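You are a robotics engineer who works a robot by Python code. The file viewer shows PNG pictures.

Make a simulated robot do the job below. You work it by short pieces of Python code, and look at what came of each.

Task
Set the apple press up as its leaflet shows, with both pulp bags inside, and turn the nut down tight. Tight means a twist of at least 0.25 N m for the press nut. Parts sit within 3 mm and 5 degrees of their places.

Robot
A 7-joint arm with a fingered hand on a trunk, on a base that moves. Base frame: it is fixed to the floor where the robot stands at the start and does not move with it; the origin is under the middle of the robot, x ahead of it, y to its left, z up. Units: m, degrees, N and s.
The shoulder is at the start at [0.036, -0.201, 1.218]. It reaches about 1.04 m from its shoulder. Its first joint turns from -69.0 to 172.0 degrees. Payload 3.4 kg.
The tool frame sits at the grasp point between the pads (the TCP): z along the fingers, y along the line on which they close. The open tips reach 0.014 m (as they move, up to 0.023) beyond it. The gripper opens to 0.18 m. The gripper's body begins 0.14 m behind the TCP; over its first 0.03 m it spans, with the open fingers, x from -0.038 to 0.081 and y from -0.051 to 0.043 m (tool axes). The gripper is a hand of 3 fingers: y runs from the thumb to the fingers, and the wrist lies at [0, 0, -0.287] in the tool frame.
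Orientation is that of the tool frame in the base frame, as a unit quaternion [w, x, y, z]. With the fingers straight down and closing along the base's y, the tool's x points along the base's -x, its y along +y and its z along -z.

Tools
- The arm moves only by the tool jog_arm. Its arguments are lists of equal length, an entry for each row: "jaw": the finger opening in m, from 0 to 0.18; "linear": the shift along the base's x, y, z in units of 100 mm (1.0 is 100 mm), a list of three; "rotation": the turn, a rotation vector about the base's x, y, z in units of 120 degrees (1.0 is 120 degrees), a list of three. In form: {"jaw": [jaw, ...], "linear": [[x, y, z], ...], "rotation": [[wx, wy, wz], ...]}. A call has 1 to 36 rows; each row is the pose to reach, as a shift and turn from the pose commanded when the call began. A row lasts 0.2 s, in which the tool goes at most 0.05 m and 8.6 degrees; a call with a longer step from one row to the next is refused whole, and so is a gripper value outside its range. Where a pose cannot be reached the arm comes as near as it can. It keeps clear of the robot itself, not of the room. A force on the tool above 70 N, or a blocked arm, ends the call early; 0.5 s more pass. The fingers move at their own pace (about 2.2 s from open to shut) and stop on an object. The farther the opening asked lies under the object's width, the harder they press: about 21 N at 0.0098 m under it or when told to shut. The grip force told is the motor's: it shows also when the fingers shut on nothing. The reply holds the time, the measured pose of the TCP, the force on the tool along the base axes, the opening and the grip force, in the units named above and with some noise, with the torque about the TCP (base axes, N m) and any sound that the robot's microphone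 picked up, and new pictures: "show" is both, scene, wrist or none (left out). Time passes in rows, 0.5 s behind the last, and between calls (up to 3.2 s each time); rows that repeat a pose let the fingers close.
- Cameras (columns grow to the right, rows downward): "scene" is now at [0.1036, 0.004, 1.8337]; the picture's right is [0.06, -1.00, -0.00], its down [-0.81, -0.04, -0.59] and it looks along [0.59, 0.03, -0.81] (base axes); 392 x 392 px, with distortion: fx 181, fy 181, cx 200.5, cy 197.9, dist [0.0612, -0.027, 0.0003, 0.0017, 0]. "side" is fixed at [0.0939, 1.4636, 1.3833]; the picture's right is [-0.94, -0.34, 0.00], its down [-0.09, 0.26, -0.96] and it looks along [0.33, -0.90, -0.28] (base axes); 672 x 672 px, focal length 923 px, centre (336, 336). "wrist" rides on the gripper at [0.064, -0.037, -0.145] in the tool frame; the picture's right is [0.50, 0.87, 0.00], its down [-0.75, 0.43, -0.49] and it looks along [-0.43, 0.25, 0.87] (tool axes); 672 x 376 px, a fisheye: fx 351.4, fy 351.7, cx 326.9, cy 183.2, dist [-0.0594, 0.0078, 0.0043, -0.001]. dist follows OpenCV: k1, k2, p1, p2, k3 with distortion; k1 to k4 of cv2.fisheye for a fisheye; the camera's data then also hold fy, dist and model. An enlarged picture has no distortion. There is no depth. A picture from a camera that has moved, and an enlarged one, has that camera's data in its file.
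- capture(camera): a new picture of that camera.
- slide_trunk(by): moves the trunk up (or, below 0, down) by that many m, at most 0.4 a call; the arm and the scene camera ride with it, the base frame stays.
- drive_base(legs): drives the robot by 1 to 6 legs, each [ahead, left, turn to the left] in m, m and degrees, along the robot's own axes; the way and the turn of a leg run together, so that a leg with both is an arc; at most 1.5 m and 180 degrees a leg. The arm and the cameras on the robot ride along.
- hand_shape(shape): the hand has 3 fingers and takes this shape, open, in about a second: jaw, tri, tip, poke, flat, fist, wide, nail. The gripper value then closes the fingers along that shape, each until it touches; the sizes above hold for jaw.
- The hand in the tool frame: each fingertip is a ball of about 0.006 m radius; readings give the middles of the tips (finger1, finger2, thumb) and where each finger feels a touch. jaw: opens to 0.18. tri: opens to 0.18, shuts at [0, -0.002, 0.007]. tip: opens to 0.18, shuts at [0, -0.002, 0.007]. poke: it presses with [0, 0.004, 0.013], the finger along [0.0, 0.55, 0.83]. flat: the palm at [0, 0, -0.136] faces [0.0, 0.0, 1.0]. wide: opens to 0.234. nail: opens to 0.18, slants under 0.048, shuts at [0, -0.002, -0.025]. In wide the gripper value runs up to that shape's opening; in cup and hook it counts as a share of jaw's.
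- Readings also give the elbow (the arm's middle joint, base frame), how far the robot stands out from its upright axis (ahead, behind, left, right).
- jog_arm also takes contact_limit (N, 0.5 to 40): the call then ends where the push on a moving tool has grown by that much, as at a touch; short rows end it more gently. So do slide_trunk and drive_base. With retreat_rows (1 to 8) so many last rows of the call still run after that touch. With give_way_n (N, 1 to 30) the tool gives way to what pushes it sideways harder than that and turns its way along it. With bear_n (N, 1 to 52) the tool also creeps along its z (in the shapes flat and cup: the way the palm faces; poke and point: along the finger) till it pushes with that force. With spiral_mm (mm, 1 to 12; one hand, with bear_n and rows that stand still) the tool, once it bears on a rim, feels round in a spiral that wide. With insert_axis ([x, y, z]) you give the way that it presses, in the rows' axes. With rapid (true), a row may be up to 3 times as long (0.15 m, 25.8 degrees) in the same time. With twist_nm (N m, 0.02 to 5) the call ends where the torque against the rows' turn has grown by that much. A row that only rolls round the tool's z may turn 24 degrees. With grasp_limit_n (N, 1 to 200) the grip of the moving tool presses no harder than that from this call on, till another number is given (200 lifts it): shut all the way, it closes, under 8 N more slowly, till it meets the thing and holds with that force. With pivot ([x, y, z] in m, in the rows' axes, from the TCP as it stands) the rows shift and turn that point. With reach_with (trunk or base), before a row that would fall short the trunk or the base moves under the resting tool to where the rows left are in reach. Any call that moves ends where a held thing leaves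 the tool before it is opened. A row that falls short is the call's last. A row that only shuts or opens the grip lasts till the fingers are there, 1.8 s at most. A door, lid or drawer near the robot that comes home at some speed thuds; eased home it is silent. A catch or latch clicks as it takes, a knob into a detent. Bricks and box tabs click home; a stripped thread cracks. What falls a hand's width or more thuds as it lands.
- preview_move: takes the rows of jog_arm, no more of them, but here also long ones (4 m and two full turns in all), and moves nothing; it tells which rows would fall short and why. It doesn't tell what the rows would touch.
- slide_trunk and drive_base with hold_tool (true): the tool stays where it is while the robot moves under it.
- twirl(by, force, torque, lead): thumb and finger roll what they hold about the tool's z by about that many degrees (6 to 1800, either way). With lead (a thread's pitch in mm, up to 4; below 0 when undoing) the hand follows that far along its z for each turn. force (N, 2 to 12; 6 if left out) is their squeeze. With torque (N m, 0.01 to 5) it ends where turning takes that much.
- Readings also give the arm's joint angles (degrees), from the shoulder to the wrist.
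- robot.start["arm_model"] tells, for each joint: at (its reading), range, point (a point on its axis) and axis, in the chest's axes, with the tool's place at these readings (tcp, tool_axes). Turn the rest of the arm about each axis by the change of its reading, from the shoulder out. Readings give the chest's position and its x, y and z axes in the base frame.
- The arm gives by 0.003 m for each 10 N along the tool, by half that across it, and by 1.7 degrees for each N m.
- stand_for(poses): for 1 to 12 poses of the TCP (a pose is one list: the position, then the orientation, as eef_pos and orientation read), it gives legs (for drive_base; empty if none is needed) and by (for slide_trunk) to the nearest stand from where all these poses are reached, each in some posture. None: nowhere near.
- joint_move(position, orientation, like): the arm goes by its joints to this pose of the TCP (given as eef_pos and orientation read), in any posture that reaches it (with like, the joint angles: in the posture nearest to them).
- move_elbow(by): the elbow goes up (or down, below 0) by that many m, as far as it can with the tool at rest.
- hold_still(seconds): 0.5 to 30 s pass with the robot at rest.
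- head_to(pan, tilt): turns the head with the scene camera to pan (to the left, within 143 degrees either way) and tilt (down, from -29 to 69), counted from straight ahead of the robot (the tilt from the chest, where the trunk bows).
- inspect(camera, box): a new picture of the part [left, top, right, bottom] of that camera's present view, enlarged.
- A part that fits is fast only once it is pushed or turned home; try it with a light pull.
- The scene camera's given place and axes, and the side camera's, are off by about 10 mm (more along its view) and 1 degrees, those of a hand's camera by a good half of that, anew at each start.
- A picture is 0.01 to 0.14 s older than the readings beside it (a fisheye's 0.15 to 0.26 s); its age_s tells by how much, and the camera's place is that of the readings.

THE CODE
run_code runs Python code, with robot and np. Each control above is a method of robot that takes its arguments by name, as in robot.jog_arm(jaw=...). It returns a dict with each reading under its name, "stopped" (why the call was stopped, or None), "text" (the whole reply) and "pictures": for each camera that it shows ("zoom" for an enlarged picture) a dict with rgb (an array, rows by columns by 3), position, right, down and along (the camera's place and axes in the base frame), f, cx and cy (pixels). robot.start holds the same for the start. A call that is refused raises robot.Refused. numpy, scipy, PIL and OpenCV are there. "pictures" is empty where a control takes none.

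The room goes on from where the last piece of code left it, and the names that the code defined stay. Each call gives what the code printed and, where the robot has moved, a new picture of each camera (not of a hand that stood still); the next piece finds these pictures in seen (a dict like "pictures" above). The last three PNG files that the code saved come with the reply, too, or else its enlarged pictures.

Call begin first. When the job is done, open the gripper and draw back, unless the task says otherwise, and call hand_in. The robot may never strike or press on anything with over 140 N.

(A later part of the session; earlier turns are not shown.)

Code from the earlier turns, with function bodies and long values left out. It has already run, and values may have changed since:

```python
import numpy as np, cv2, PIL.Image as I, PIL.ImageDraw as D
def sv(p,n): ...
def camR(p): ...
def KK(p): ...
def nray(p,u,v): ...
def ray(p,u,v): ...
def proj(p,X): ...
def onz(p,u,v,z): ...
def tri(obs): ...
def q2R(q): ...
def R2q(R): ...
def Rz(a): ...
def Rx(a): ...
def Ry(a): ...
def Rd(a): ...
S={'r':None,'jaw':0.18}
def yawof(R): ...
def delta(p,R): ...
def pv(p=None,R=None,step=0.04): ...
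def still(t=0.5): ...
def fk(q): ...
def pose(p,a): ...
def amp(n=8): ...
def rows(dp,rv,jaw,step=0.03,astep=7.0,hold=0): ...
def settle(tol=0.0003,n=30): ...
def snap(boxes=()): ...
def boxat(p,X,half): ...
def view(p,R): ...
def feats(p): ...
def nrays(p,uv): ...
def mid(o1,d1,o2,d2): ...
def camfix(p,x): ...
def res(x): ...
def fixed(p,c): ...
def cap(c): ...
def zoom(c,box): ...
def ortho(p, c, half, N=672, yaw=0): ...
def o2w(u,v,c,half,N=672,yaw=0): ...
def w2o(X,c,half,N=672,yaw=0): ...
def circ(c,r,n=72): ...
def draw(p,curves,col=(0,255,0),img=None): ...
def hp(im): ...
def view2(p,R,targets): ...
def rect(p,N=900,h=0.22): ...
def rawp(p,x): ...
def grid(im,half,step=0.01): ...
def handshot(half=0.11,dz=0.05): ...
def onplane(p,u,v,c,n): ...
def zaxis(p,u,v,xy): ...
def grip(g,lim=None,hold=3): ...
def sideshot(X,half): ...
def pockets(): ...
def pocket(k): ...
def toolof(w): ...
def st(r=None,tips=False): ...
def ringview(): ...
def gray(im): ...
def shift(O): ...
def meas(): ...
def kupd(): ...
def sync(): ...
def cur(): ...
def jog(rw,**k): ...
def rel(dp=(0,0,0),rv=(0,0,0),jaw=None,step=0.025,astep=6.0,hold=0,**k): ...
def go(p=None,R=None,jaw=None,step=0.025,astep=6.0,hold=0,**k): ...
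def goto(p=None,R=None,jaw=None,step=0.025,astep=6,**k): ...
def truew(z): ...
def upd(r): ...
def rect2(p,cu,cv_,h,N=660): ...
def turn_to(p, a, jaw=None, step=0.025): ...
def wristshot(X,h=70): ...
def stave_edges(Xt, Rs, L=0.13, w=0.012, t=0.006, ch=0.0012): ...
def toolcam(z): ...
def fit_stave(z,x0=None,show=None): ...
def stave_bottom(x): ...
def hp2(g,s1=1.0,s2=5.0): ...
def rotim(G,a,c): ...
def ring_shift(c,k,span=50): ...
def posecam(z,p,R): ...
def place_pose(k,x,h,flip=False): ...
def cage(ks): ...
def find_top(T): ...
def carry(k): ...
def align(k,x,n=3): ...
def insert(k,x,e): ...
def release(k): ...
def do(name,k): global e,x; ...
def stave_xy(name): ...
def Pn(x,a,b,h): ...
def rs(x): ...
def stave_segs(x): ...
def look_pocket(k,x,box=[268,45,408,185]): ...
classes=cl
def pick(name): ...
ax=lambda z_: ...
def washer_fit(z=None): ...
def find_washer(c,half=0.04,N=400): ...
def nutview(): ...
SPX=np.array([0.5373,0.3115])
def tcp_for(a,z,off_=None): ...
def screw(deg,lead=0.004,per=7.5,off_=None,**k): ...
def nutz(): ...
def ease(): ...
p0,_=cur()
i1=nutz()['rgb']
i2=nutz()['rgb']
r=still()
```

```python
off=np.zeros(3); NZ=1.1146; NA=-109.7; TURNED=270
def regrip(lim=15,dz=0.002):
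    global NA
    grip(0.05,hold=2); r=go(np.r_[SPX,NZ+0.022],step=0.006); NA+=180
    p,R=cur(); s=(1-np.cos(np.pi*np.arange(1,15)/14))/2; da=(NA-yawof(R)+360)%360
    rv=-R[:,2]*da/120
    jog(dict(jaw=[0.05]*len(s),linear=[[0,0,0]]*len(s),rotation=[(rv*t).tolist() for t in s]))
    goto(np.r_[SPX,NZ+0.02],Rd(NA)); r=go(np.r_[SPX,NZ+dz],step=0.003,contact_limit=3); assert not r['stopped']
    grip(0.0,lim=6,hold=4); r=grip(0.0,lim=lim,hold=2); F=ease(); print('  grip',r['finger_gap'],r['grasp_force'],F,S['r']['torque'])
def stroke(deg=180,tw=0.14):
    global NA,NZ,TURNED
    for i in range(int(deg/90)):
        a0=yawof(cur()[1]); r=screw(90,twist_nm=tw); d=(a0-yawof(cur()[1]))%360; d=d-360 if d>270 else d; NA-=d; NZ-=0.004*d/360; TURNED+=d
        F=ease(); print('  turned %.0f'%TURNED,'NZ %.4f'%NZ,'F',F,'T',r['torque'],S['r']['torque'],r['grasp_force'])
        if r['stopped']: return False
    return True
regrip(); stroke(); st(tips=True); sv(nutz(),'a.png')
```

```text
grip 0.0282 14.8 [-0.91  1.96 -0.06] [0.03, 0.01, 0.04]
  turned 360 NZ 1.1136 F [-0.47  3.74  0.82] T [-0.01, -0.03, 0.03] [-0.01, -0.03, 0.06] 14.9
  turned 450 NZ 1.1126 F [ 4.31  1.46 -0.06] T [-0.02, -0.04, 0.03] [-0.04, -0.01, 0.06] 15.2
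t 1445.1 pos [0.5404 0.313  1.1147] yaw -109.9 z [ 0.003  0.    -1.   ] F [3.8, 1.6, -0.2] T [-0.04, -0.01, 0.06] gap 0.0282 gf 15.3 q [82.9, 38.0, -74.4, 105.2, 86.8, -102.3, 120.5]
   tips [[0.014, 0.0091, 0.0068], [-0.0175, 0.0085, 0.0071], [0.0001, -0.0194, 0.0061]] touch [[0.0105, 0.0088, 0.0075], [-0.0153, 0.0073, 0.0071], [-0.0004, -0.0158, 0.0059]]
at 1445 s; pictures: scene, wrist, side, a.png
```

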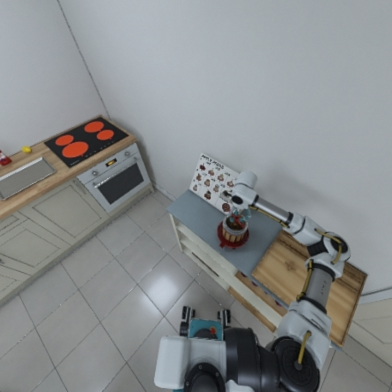

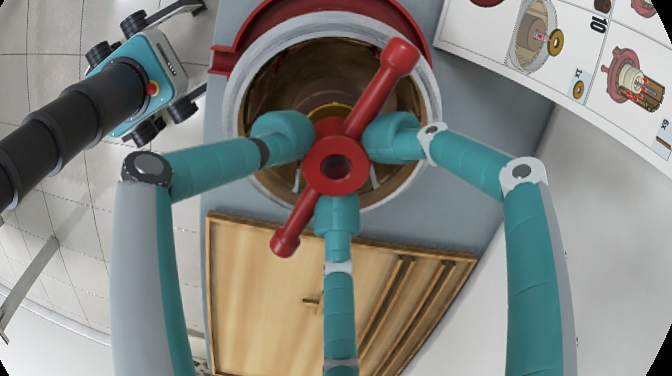

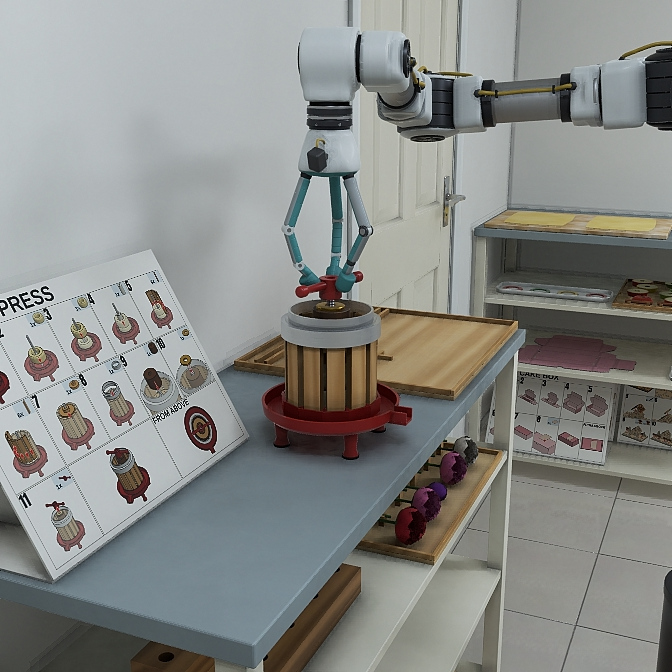

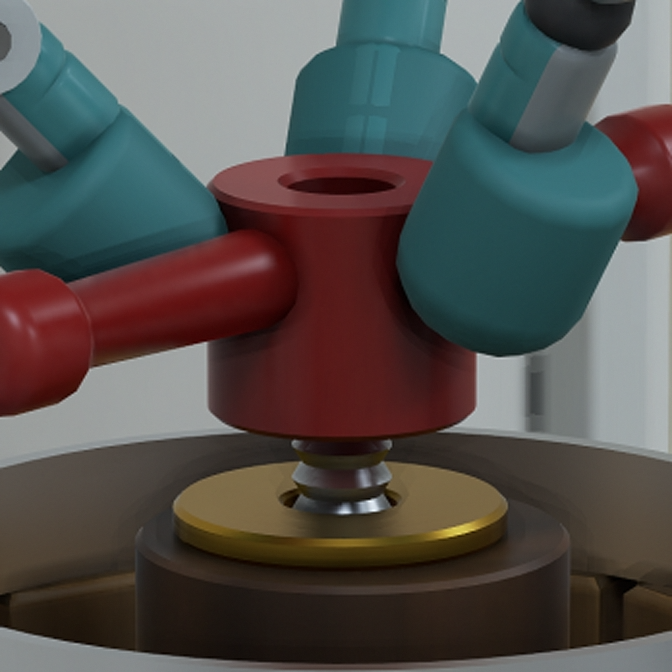

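```python
def nut_angle():
    c=np.r_[SPX,NZ-0.0085]; z=wristshot(c,140); O=ortho(z,c,0.07,350); wood,teal,red=classes(O)
    v,u=np.nonzero(red); X=-(v-174.5)*0.4; Y=-(u-174.5)*0.4; r_=np.hypot(X,Y); m=(r_>24)&(r_<45)
    th=np.arctan2(Y[m],X[m]); w=np.exp(2j*th).mean(); S['nim']=O
    return np.degrees(np.angle(w))/2,abs(w),m.sum()
def regrip(lim=15,dz=0.002,back=180):
    global NA,off
    grip(0.05,hold=2); r=go(np.r_[SPX,NZ+0.022],step=0.006); NA+=back
    p,R=cur(); s=(1-np.cos(np.pi*np.arange(1,15)/14))/2; da=(NA-yawof(R)+360)%360
    rv=-R[:,2]*da/120
    if back: jog(dict(jaw=[0.05]*len(s),linear=[[0,0,0]]*len(s),rotation=[(rv*t).tolist() for t in s]))
    goto(np.r_[SPX,NZ+0.02],Rd(NA)); a,q,n=nut_angle(); d=(a-NA+90)%180-90; print('  arms off by %.1f'%d,'q %.2f'%q,n)
    assert q>0.85 and abs(d)<25; NA+=d
    r=go(np.r_[SPX,NZ+0.014],Rd(NA)); r=go(np.r_[SPX,NZ+dz],step=0.003,contact_limit=3); assert not r['stopped']
    grip(0.0,lim=6,hold=4); r=grip(0.0,lim=lim,hold=2); F=ease(); print('  grip',r['finger_gap'],r['grasp_force'],F,S['r']['torque'])
    p,R=cur(); off=R.T@(np.r_[SPX,p[2]]-p); off[2]=0
def stroke(deg=180,tw=0.14):
    global NA,NZ,TURNED
    a0=yawof(cur()[1]); r=screw(deg,twist_nm=tw); d=(a0-yawof(cur()[1]))%360; d=d-360 if d>270 else d; NA-=d; NZ-=0.004*d/360; TURNED+=d
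    r2=still(); print('  turned %.0f'%TURNED,'NZ %.4f'%NZ,'F',r2['mean force'],'T',r['torque'],r2['torque'],r['grasp_force'])
    return not r['stopped']
for i in range(4):
    regrip()
    if not stroke(): break
st(tips=True); sv(nutz(),'a.png')
```

```text
arms off by 1.1 q 0.98 2661
  grip 0.0294 10.4 [ 0.29 -0.13  0.16] [0.03, 0.01, 0.0]
  turned 630 NZ 1.1106 F [3.17, 7.22, -0.14] T [0.01, -0.1, 0.11] [-0.01, -0.05, 0.03] 14.8
  arms off by 3.5 q 0.98 2646
  grip 0.0295 10.6 [-0.74  0.07 -0.06] [0.0, 0.02, -0.03]
  turned 810 NZ 1.1086 F [4.62, 3.18, 0.11] T [0.01, -0.05, 0.04] [0.0, -0.05, 0.05] 14.5
  arms off by 3.2 q 0.97 2643
  grip 0.0294 10.0 [-0.16 -0.03  0.23] [-0.02, 0.04, -0.02]
  turned 990 NZ 1.1066 F [2.82, 4.42, 0.34] T [0.0, 0.01, 0.05] [-0.02, 0.03, 0.02] 14.9
  arms off by 2.8 q 0.96 2676
  grip 0.0297 14.4 [ 0.38 -1.41  0.03] [-0.01, 0.02, -0.04]
  turned 1170 NZ 1.1046 F [2.61, 4.07, 0.28] T [0.01, -0.06, 0.06] [0.02, -0.01, 0.04] 15.2
t 1522.5 pos [0.538  0.3131 1.1069] yaw -99.4 z [ 0.003 -0.003 -1.   ] F [2.61, 4.07, 0.28] T [0.02, -0.01, 0.04] gap 0.0286 gf 14.8 q [86.6, 38.5, -77.7, 105.4, 89.4, -100.6, 110.5]
   tips [[0.0146, 0.0117, 0.0061], [-0.0171, 0.0114, 0.0073], [0.0003, -0.0178, 0.0061]] touch [[0.0106, 0.0092, 0.0069], [-0.0142, 0.0102, 0.007], [-0.0005, -0.0152, 0.0059]]
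at 1523 s; pictures: scene, wrist, side, a.png
```

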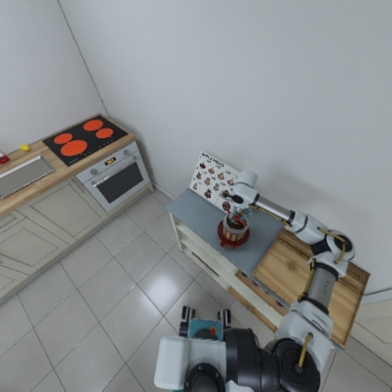

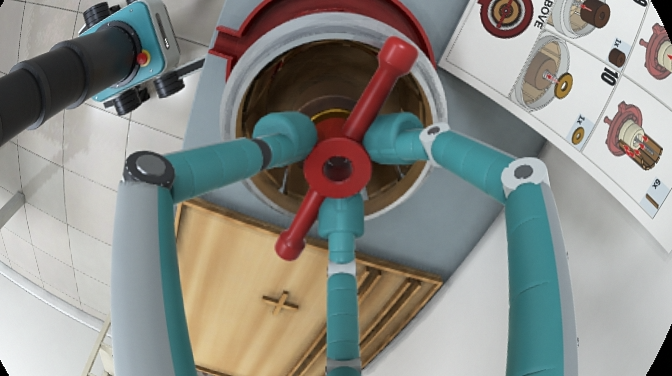

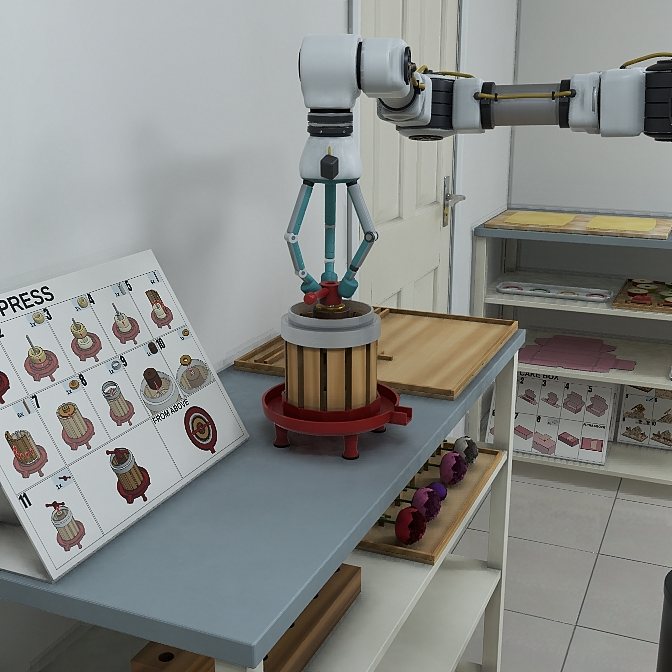

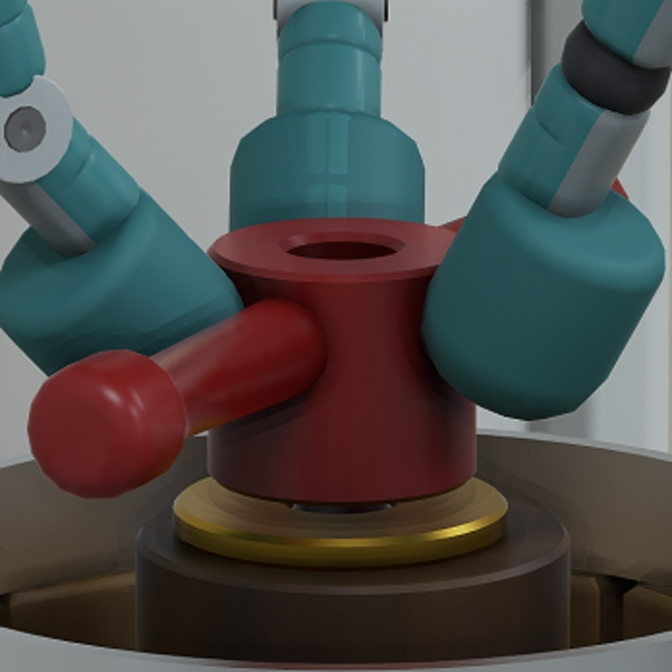

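```python
SPX=SPX+[0.0003,0.0004]
for i in range(3):
    regrip()
    if not stroke(): break
st(tips=True); sv(np.hstack([nutz()['rgb'],sideshot(ax(1.0),0.12)['rgb']]),'a.png')
```

```text
arms off by 3.0 q 0.95 2665
  grip 0.0274 15.2 [-0.14 -2.08  0.04] [0.0, 0.0, -0.04]
  turned 1350 NZ 1.1026 F [3.05, 4.05, 0.25] T [-0.02, -0.01, 0.02] [0.04, -0.04, 0.05] 15.0
  arms off by 1.4 q 0.96 2647
  grip 0.0284 15.2 [ 2.18 -0.24 -0.3 ] [-0.03, 0.0, -0.03]
  [stopped] stopped in row 20: the torque grew by the amount asked; the commanded pose is now the measured one [0.5381, 0.3135, 1.1023]
  turned 1486 NZ 1.1011 F [-0.98, 3.12, 0.01] T [0.02, -0.01, 0.07] [0.01, 0.0, 0.09] 15.1
t 1562.0 pos [0.5379 0.3132 1.1019] yaw -51.2 z [-0.004  0.001 -1.   ] F [-0.98, 3.12, 0.01] T [0.01, 0.0, 0.09] gap 0.0279 gf 15.5 q [87.7, 38.5, -78.1, 104.8, 90.5, -100.5, 61.7]
   tips [[0.0141, 0.0079, 0.0058], [-0.0171, 0.0089, 0.0057], [0.0007, -0.0199, 0.006]] touch [[0.0112, 0.0071, 0.0063], [-0.0154, 0.0069, 0.0073], [-0.0009, -0.0169, 0.0066]]
at 1562 s; pictures: scene, wrist, side, a.png
```

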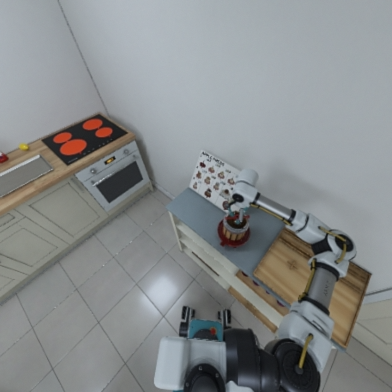

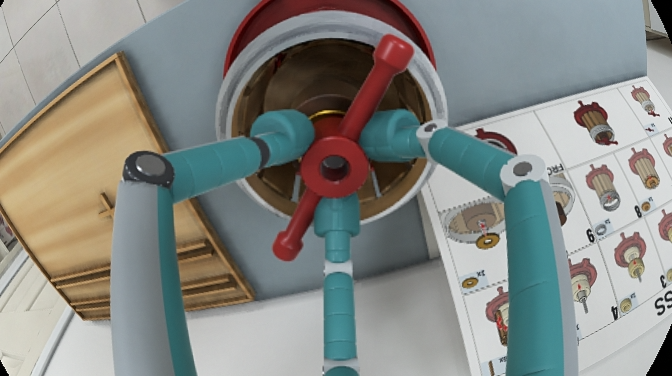

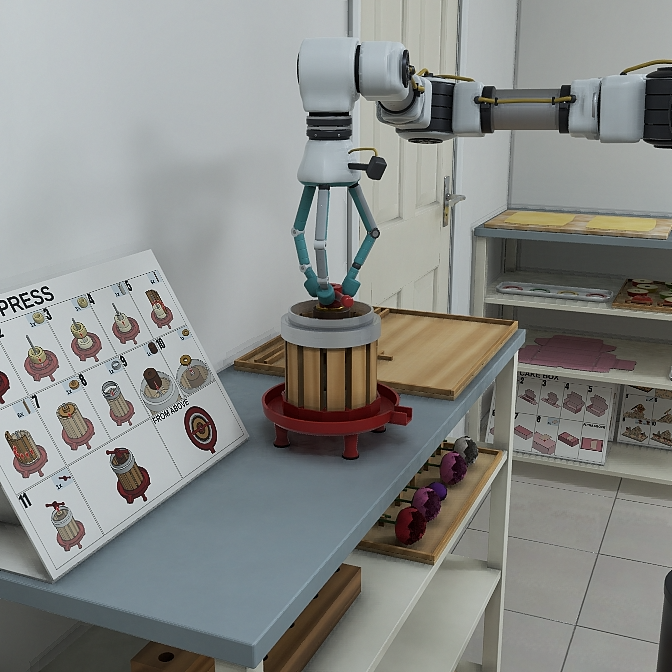

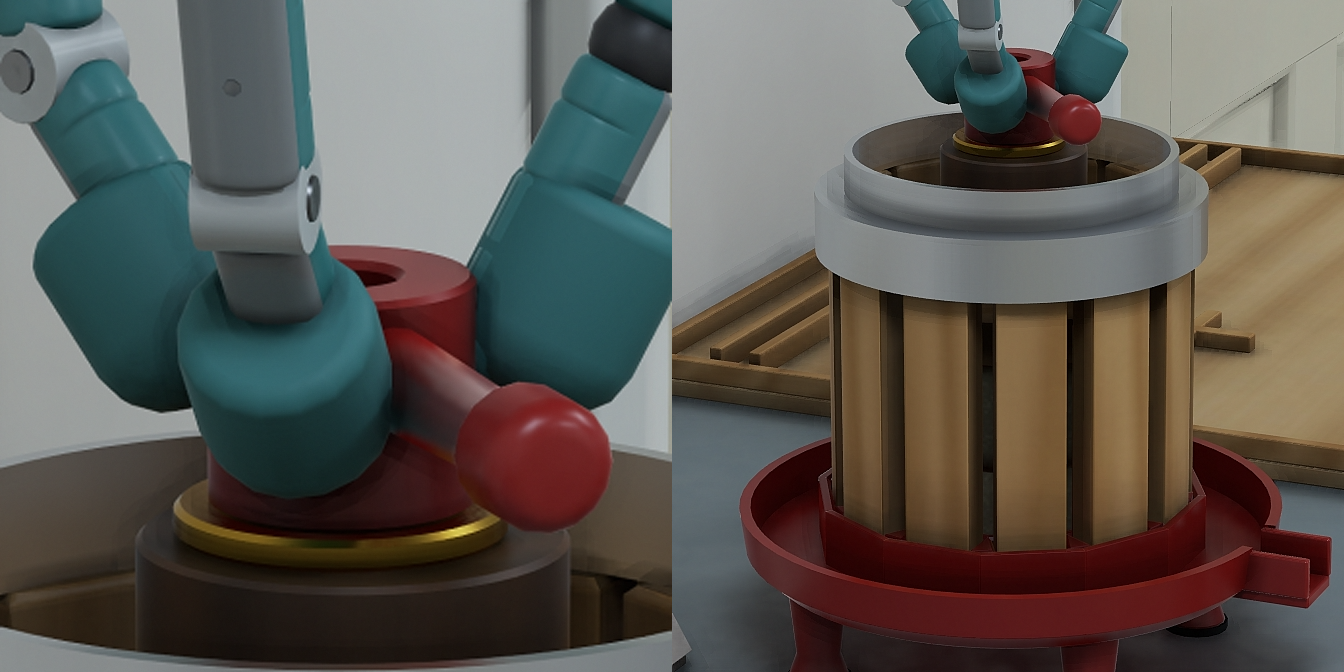

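```python
r=robot.hold_still(seconds=2)
print(r['text'])
print(NA,NZ,TURNED)
nutz()
```

```text
clock: 1564.0
eef_pos: [0.5382, 0.3136, 1.1023]
orientation: [-0.002, 0.43, 0.903, -0.001]
contact_force: [-1.8, 2.7, -0.7]
mean force: [-1.11, 2.86, 0.12]
torque: [-0.01, -0.04, 0.07]
finger_gap: 0.0281
grasp_force: 15.1
shape: jaw
fingertips: [[0.0141, 0.0079, 0.0058], [-0.0171, 0.0089, 0.0057], [0.0007, -0.0199, 0.006]]
touch: [[0.0112, 0.0066, 0.0054], [-0.0153, 0.0078, 0.0069], [-0.0008, -0.0168, 0.0073]]
joint angles: [87.7, 38.5, -78.1, 104.8, 90.5, -100.5, 61.7]
elbow: [0.5015, -0.0465, 1.3276]
trunk travel left (down, up): [-0.441, 0.101]
robot x, y, heading: [-0.0158, 0.103, 34.5]
stands out: [0.627, 0.288, 0.27, 0.495]
chest position: [-0.0098, 0.1015, 1.336]
chest axes: [[0.8234, 0.5674, -0.0096], [-0.5674, 0.8234, 0.0029], [0.0096, 0.003, 0.9999]]
head pan, tilt: [3.2, 53.9]
-51.255627390117624 1.1010833990977558 1486.494081201957
at 1564 s; pictures: scene, wrist, side, 1879_zoom.png
```

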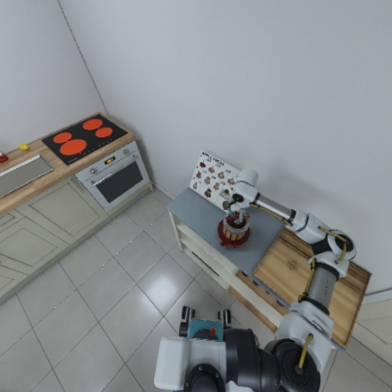

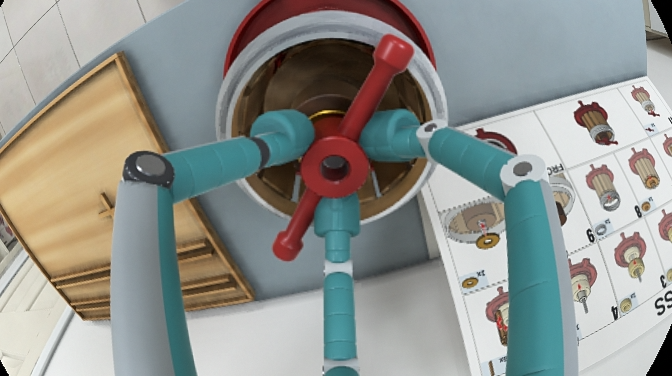

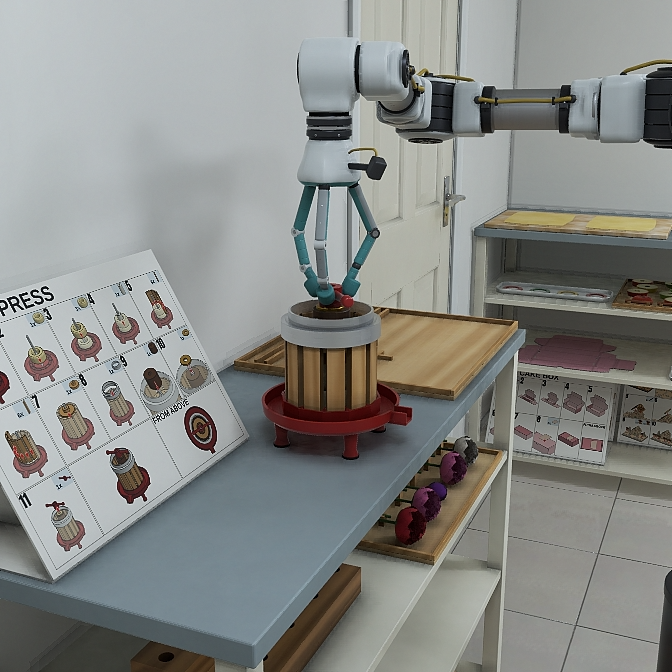

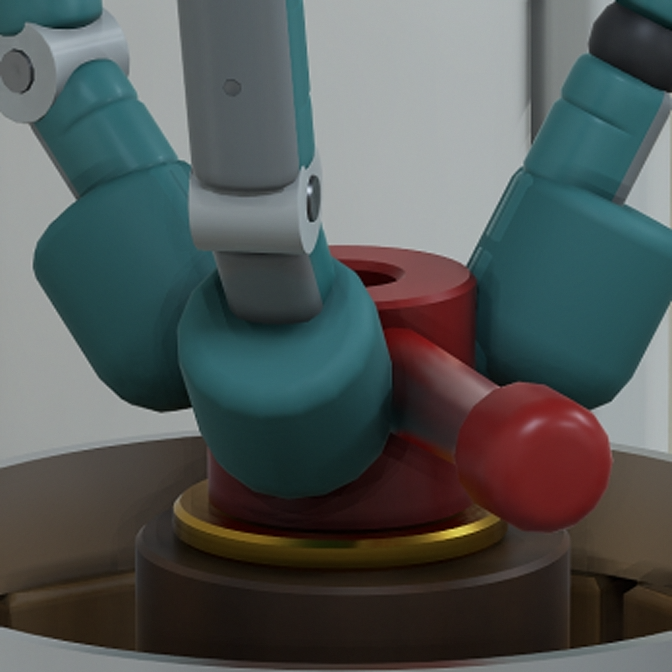

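```python
def tz(n=5):
    T=[]
    for i in range(n):
        r=robot.hold_still(seconds=0.5); T.append(r['torque'])
    return np.round(np.mean(T,0),3), r['mean force']
def tstep(deg=12,tw=0.2,per=2):
    global NA,NZ,TURNED
    a0=yawof(cur()[1]); r=screw(deg,per=per,twist_nm=tw); d=(a0-yawof(cur()[1]))%360; d=d-360 if d>270 else d
    NA-=d; TURNED+=d; NZ-=0.004*d/360
    T,F=tz(4); print('d %.1f'%d,'yaw %.1f'%yawof(cur()[1]),'stopped',r['stopped'],'T end',r['torque'],'T',T,'F',F,'gap',r['finger_gap'],r['grasp_force'],r['fingertips'])
    return r,T
print(nut_angle())
for i in range(2):
    r,T=tstep(12)
    if T[2]>0.3: break
print(nut_angle())
nutz()
```

```text
(np.float64(-47.3586176895748), np.float64(0.9838155862821139), np.int64(2647))
  [stopped] stopped in row 5: the torque grew by the amount asked; the commanded pose is now the measured one [0.5383, 0.3131, 1.1021]
d 7.6 yaw -58.8 stopped stopped in row 5: the torque grew by the amount asked; the commanded pose is now the measured one T end [-0.02, -0.03, 0.27] T [-0.008 -0.015  0.275] F [-0.94, 0.88, -0.01] gap 0.0275 14.9 [[0.0153, 0.0066, 0.0076], [-0.016, 0.0107, 0.0057], [0.0003, -0.0188, 0.0068]]
d 11.5 yaw -70.3 stopped None T end [-0.03, -0.04, 0.4] T [-0.008 -0.042  0.378] F [0.75, 2.46, 0.49] gap 0.0276 14.6 [[0.0154, 0.0073, 0.0066], [-0.0151, 0.013, 0.0057], [0.0002, -0.0182, 0.0055]]
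(np.float64(-56.73405738751665), np.float64(0.9764810621090869), np.int64(2356))
at 1572 s; pictures: scene, wrist, side, 1881_zoom.png, 1894_zoom.png, 1896_zoom.png
```

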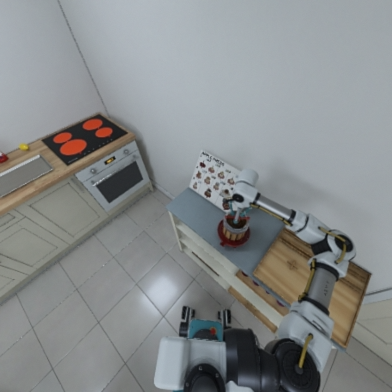

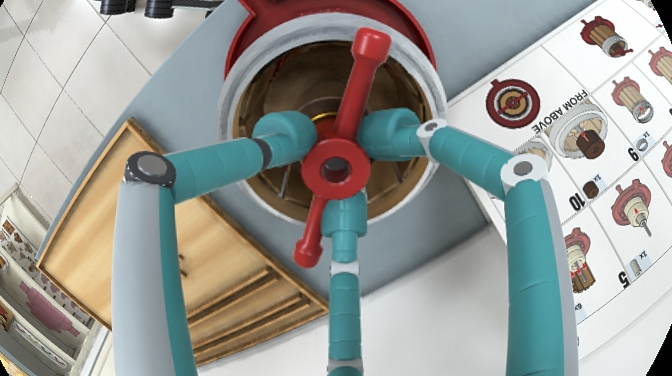

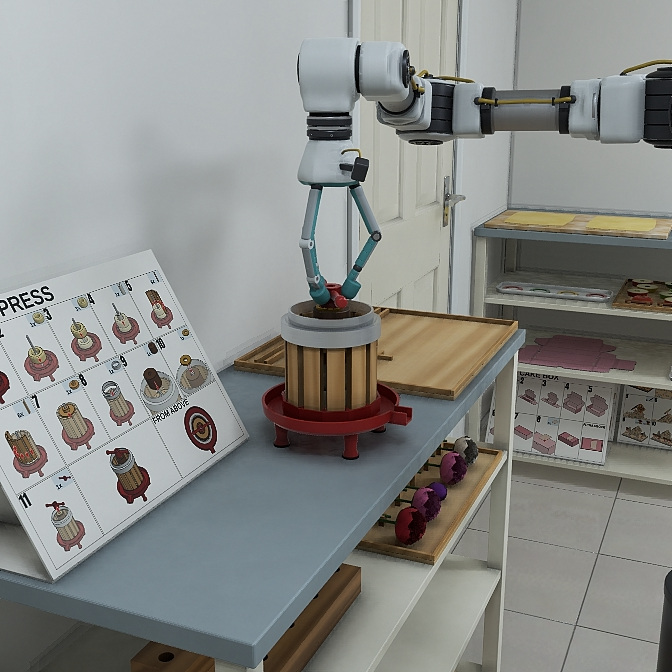

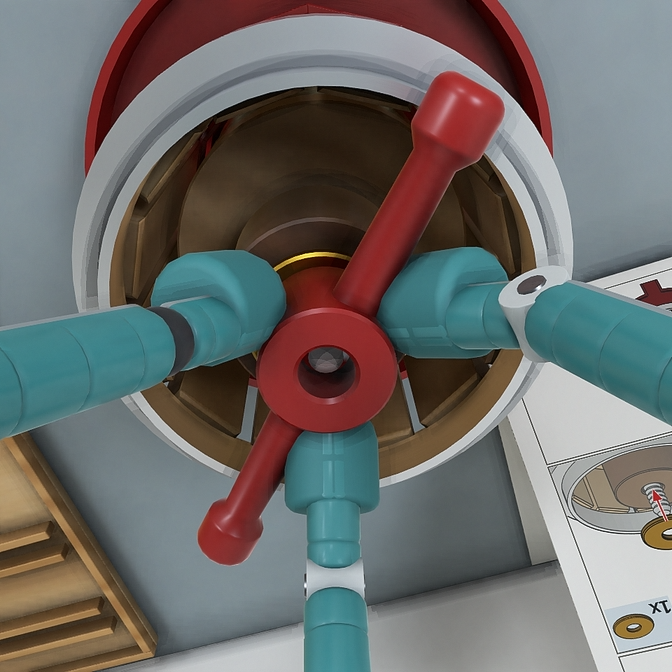

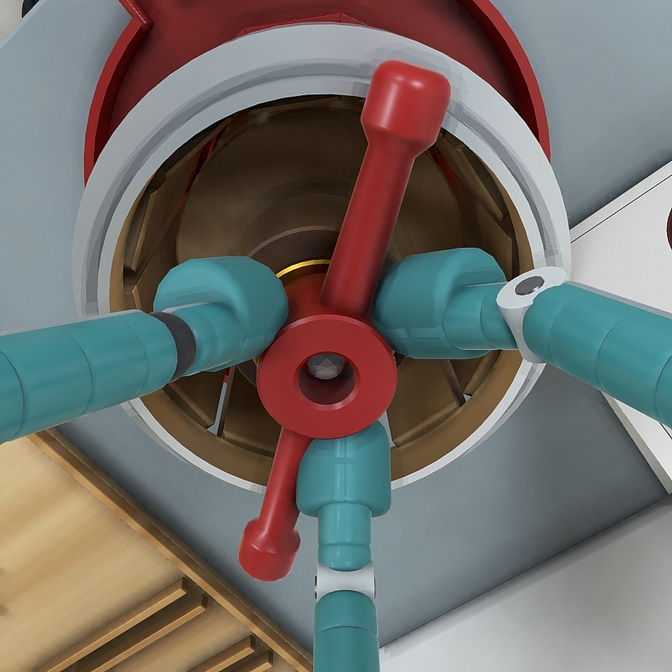

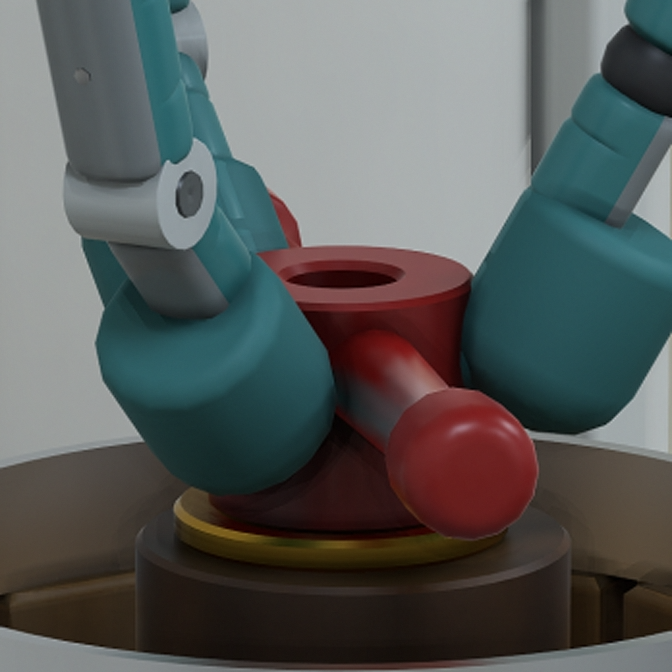

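```python
def knob(z):
    im=z['rgb'].astype(int); red=(im[...,0]>1.6*im[...,1])&(im[...,0]>50)
    red[:470]=0; red[500:]=0
    row=red[470:500]; return None
z0=nutz(); T,F=tz(6); print(T,F)
r,T=tstep(3.5,tw=0.08,per=1)
z1=nutz()
a=z0['rgb'][350:600,300:600]; b=z1['rgb'][350:600,300:600]
import cv2
tpl=z0['rgb'][395:535,392:536]
m=cv2.matchTemplate(z1['rgb'],tpl,cv2.TM_SQDIFF); _,_,loc,_=cv2.minMaxLoc(m); print('knob shift px',loc[0]-392,loc[1]-395)
sv(np.hstack([z0['rgb'],z1['rgb']]),'a.png')
```

```text
[-0.007 -0.038  0.385] [0.81, 2.78, 0.81]
d 4.5 yaw -74.8 stopped None T end [0.06, 0.06, -0.05] T [ 0.04   0.058 -0.048] F [8.6, 0.0, 0.78] gap 0.0263 15.1 [[0.0021, 0.0135, 0.0043], [-0.0114, 0.0105, 0.0049], [0.0006, -0.022, 0.0075]]
knob shift px 5 0
at 1579 s; pictures: scene, wrist, side, a.png
```

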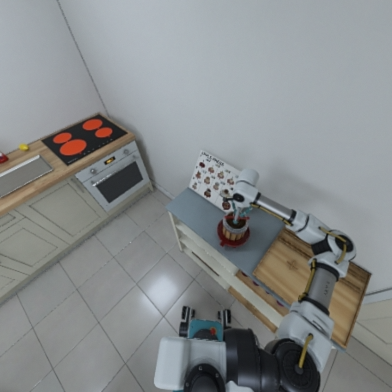

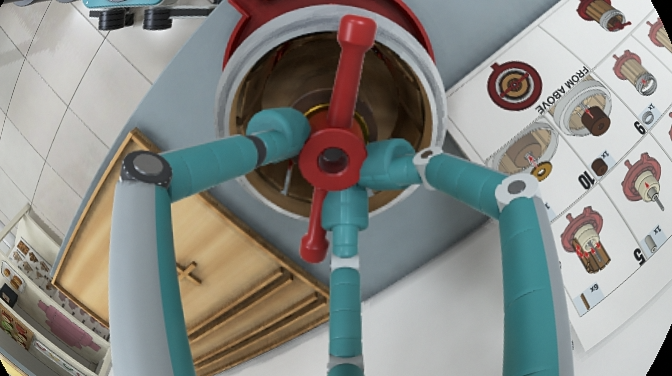

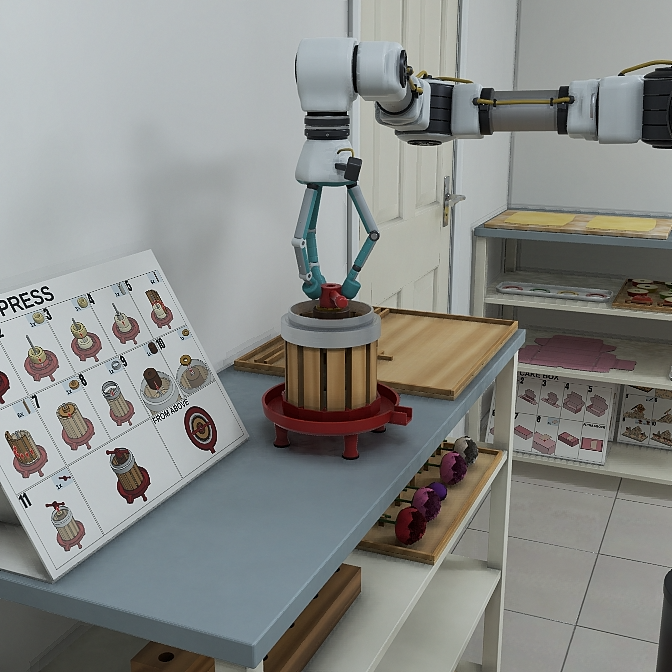

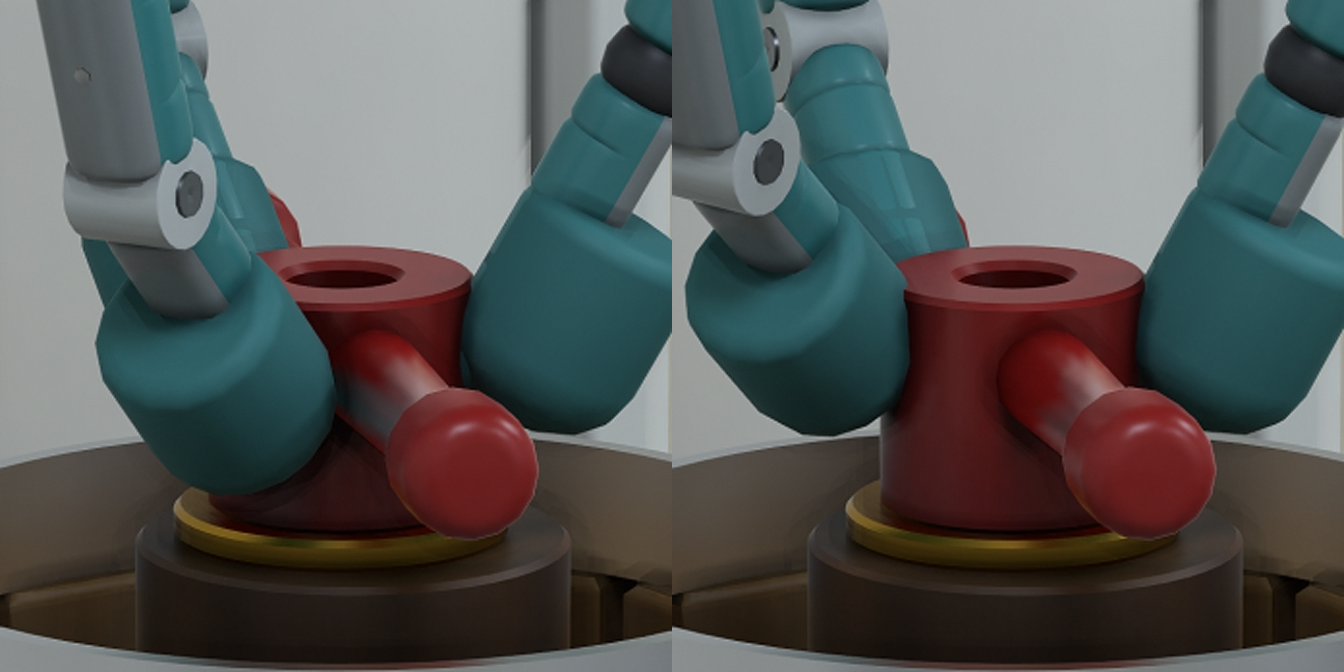

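```python
grip(0.055,hold=3); r=go(np.r_[SPX,NZ+0.03],step=0.006)
print(tz(10))
print(nut_angle())
z2=nutz()
m=cv2.matchTemplate(z2['rgb'],tpl,cv2.TM_SQDIFF); _,_,loc,_=cv2.minMaxLoc(m); print('knob shift px',loc[0]-392,loc[1]-395)
st(tips=True)
```

```text
[jump] [-0.0048  0.0018  0.0005]
(array([0.001, 0.008, 0.001]), [-0.32, 0.22, -0.4])
(np.float64(-54.85971420332363), np.float64(0.9691123016972664), np.int64(2790))
knob shift px 8 0
t 1584.6 pos [0.5328 0.3137 1.1313] yaw -74.5 z [-0.002 -0.001 -1.   ] F [-0.6, 0.5, -0.5] T [-0.01, 0.02, -0.02] gap 0.055 gf 0.0 q [89.4, 37.7, -75.9, 104.6, 92.7, -103.5, 86.2]
   tips [[0.0286, 0.0179, 0.0065], [-0.0287, 0.0169, 0.0085], [0.0, -0.0341, 0.0068]] touch None
at 1590 s; pictures: scene, wrist, side, 1928_zoom.png, 1930_zoom.png
```

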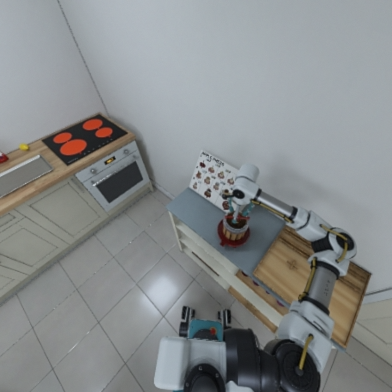

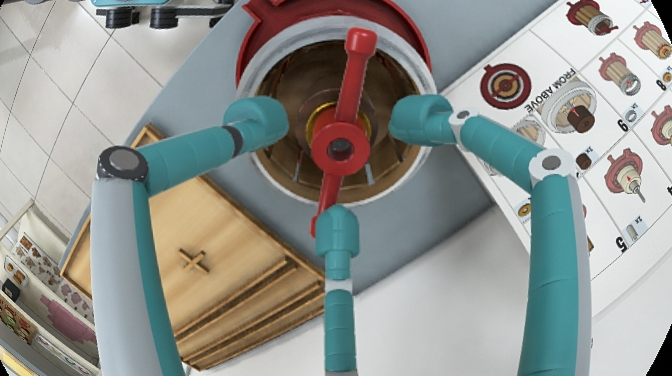

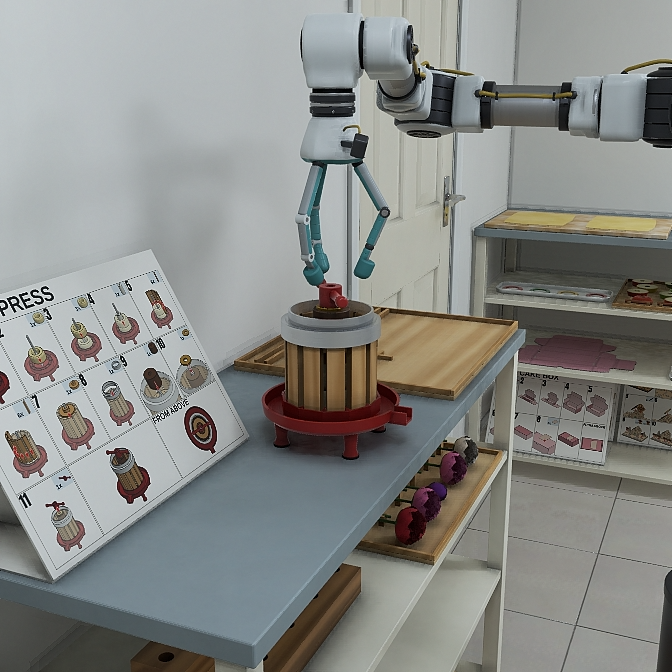

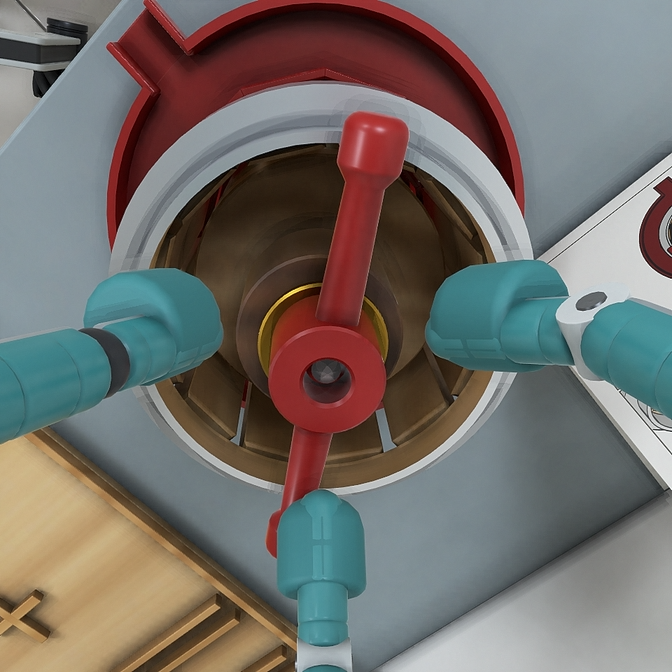

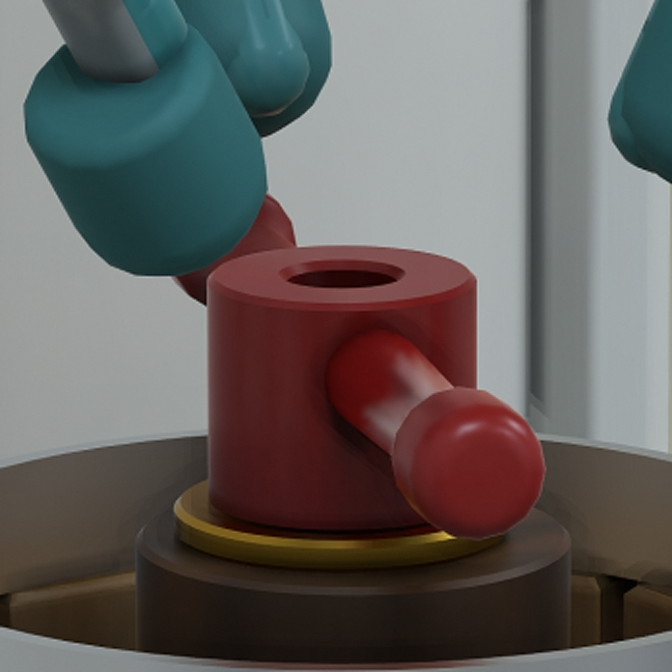

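```python
NA=-55.0
r=go(np.r_[SPX,NZ+0.04],step=0.006)
r=grip(0.085,hold=3); st(tips=True)
ft=np.array(S['r']['fingertips']); mid=(ft[0]+ft[1])/2; mid[2]=0; print(mid)
Rc=Rd(NA+35)
goto(np.r_[SPX,NZ+0.03]-Rc@mid,Rc)
st(tips=True)
wristshot(np.r_[SPX,NZ],140)
```

```text
t 1591.8 pos [0.538  0.3124 1.141 ] yaw -74.5 z [-0.001 -0.001 -1.   ] F [-0.17, -0.07, 0.0] T [-0.04, 0.03, -0.03] gap 0.0846 gf 0.0 q [90.2, 37.7, -75.4, 103.6, 93.3, -104.3, 85.3]
   tips [[0.0423, 0.0251, 0.0072], [-0.0416, 0.024, 0.0073], [0.0, -0.0478, 0.0076]] touch None
[0.0003 0.0246 0.    ]
t 1596.0 pos [0.5298 0.2885 1.1307] yaw -20.0 z [-0.003 -0.    -1.   ] F [0.09, 0.33, 0.25] T [0.05, 0.0, -0.01] gap 0.0846 gf 0.0 q [87.3, 41.2, -73.2, 108.7, 92.8, -104.8, 32.1]
   tips [[0.0423, 0.0251, 0.0072], [-0.0416, 0.024, 0.0073], [0.0, -0.0478, 0.0076]] touch None
at 1596 s; pictures: scene, wrist, side, 1938_zoom.png
```

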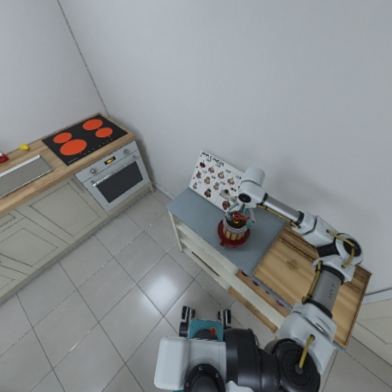

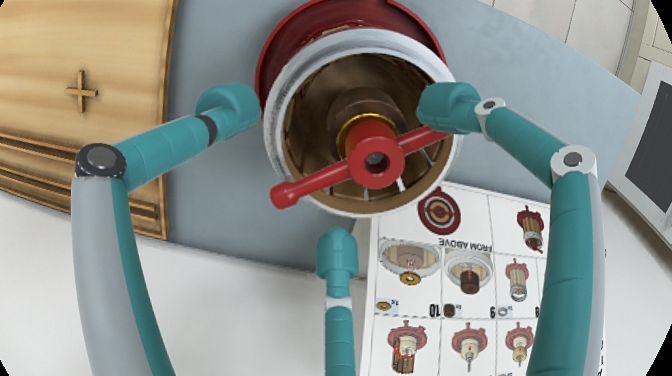

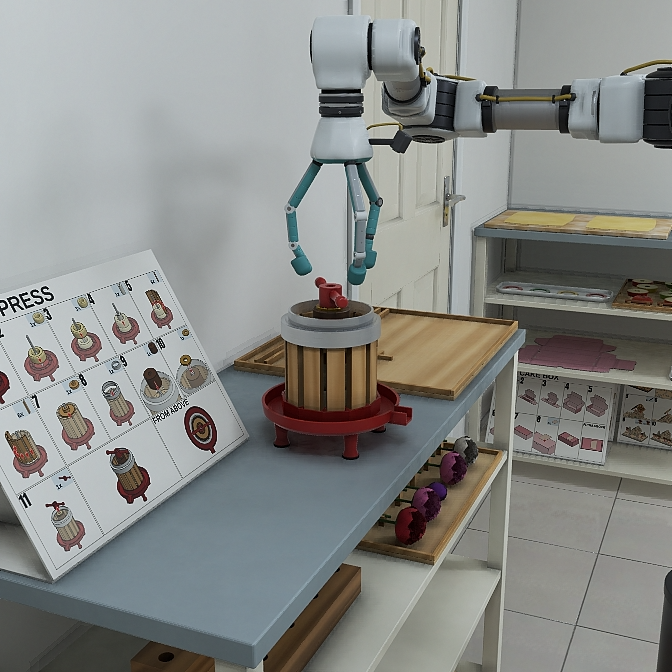

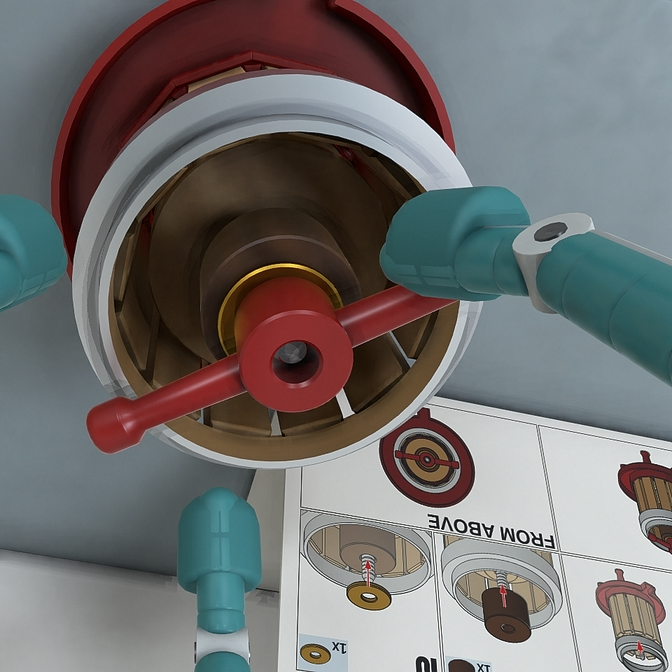

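```python
Rc=Rd(NA+42)
goto(np.r_[SPX,NZ+0.022]-Rc@mid,Rc)
r=go(np.r_[SPX,1.0945]-Rc@mid,step=0.003,contact_limit=2.5); st(tips=True)
assert not r['stopped']
p,R=cur(); offc=R.T@(np.r_[SPX,p[2]]-p); offc[2]=0; print(offc)
r=screw(12,lead=0,per=1.5,off_=offc,twist_nm=0.1); st(tips=True); print(tz(3))
wristshot(np.r_[SPX,NZ],160); nutz()
```

```text
t 1600.4 pos [0.5325 0.2879 1.0943] yaw -13.0 z [-0.  0. -1.] F [0.4, -0.1, 0.0] T [0.01, 0.0, -0.01] gap 0.0846 gf 0.1 q [88.8, 42.4, -79.0, 109.4, 91.9, -99.8, 24.6]
   tips [[0.0423, 0.0251, 0.0072], [-0.0416, 0.024, 0.0073], [0.0, -0.0478, 0.0076]] touch None
[0.0004 0.0245 0.    ]
t 1602.4 pos [0.5277 0.2893 1.0946] yaw -24.9 z [ 0.     0.002 -1.   ] F [-0.09, 0.12, -0.12] T [-0.01, 0.0, -0.02] gap 0.0846 gf 0.1 q [88.7, 42.2, -78.8, 110.1, 91.9, -100.0, 37.4]
   tips [[0.0423, 0.0251, 0.0072], [-0.0416, 0.024, 0.0073], [0.0, -0.0478, 0.0076]] touch None
(array([-0.023,  0.003, -0.02 ]), [0.16, 0.12, 0.33])
at 1604 s; pictures: scene, wrist, side, 1950_zoom.png, 1952_zoom.png
```

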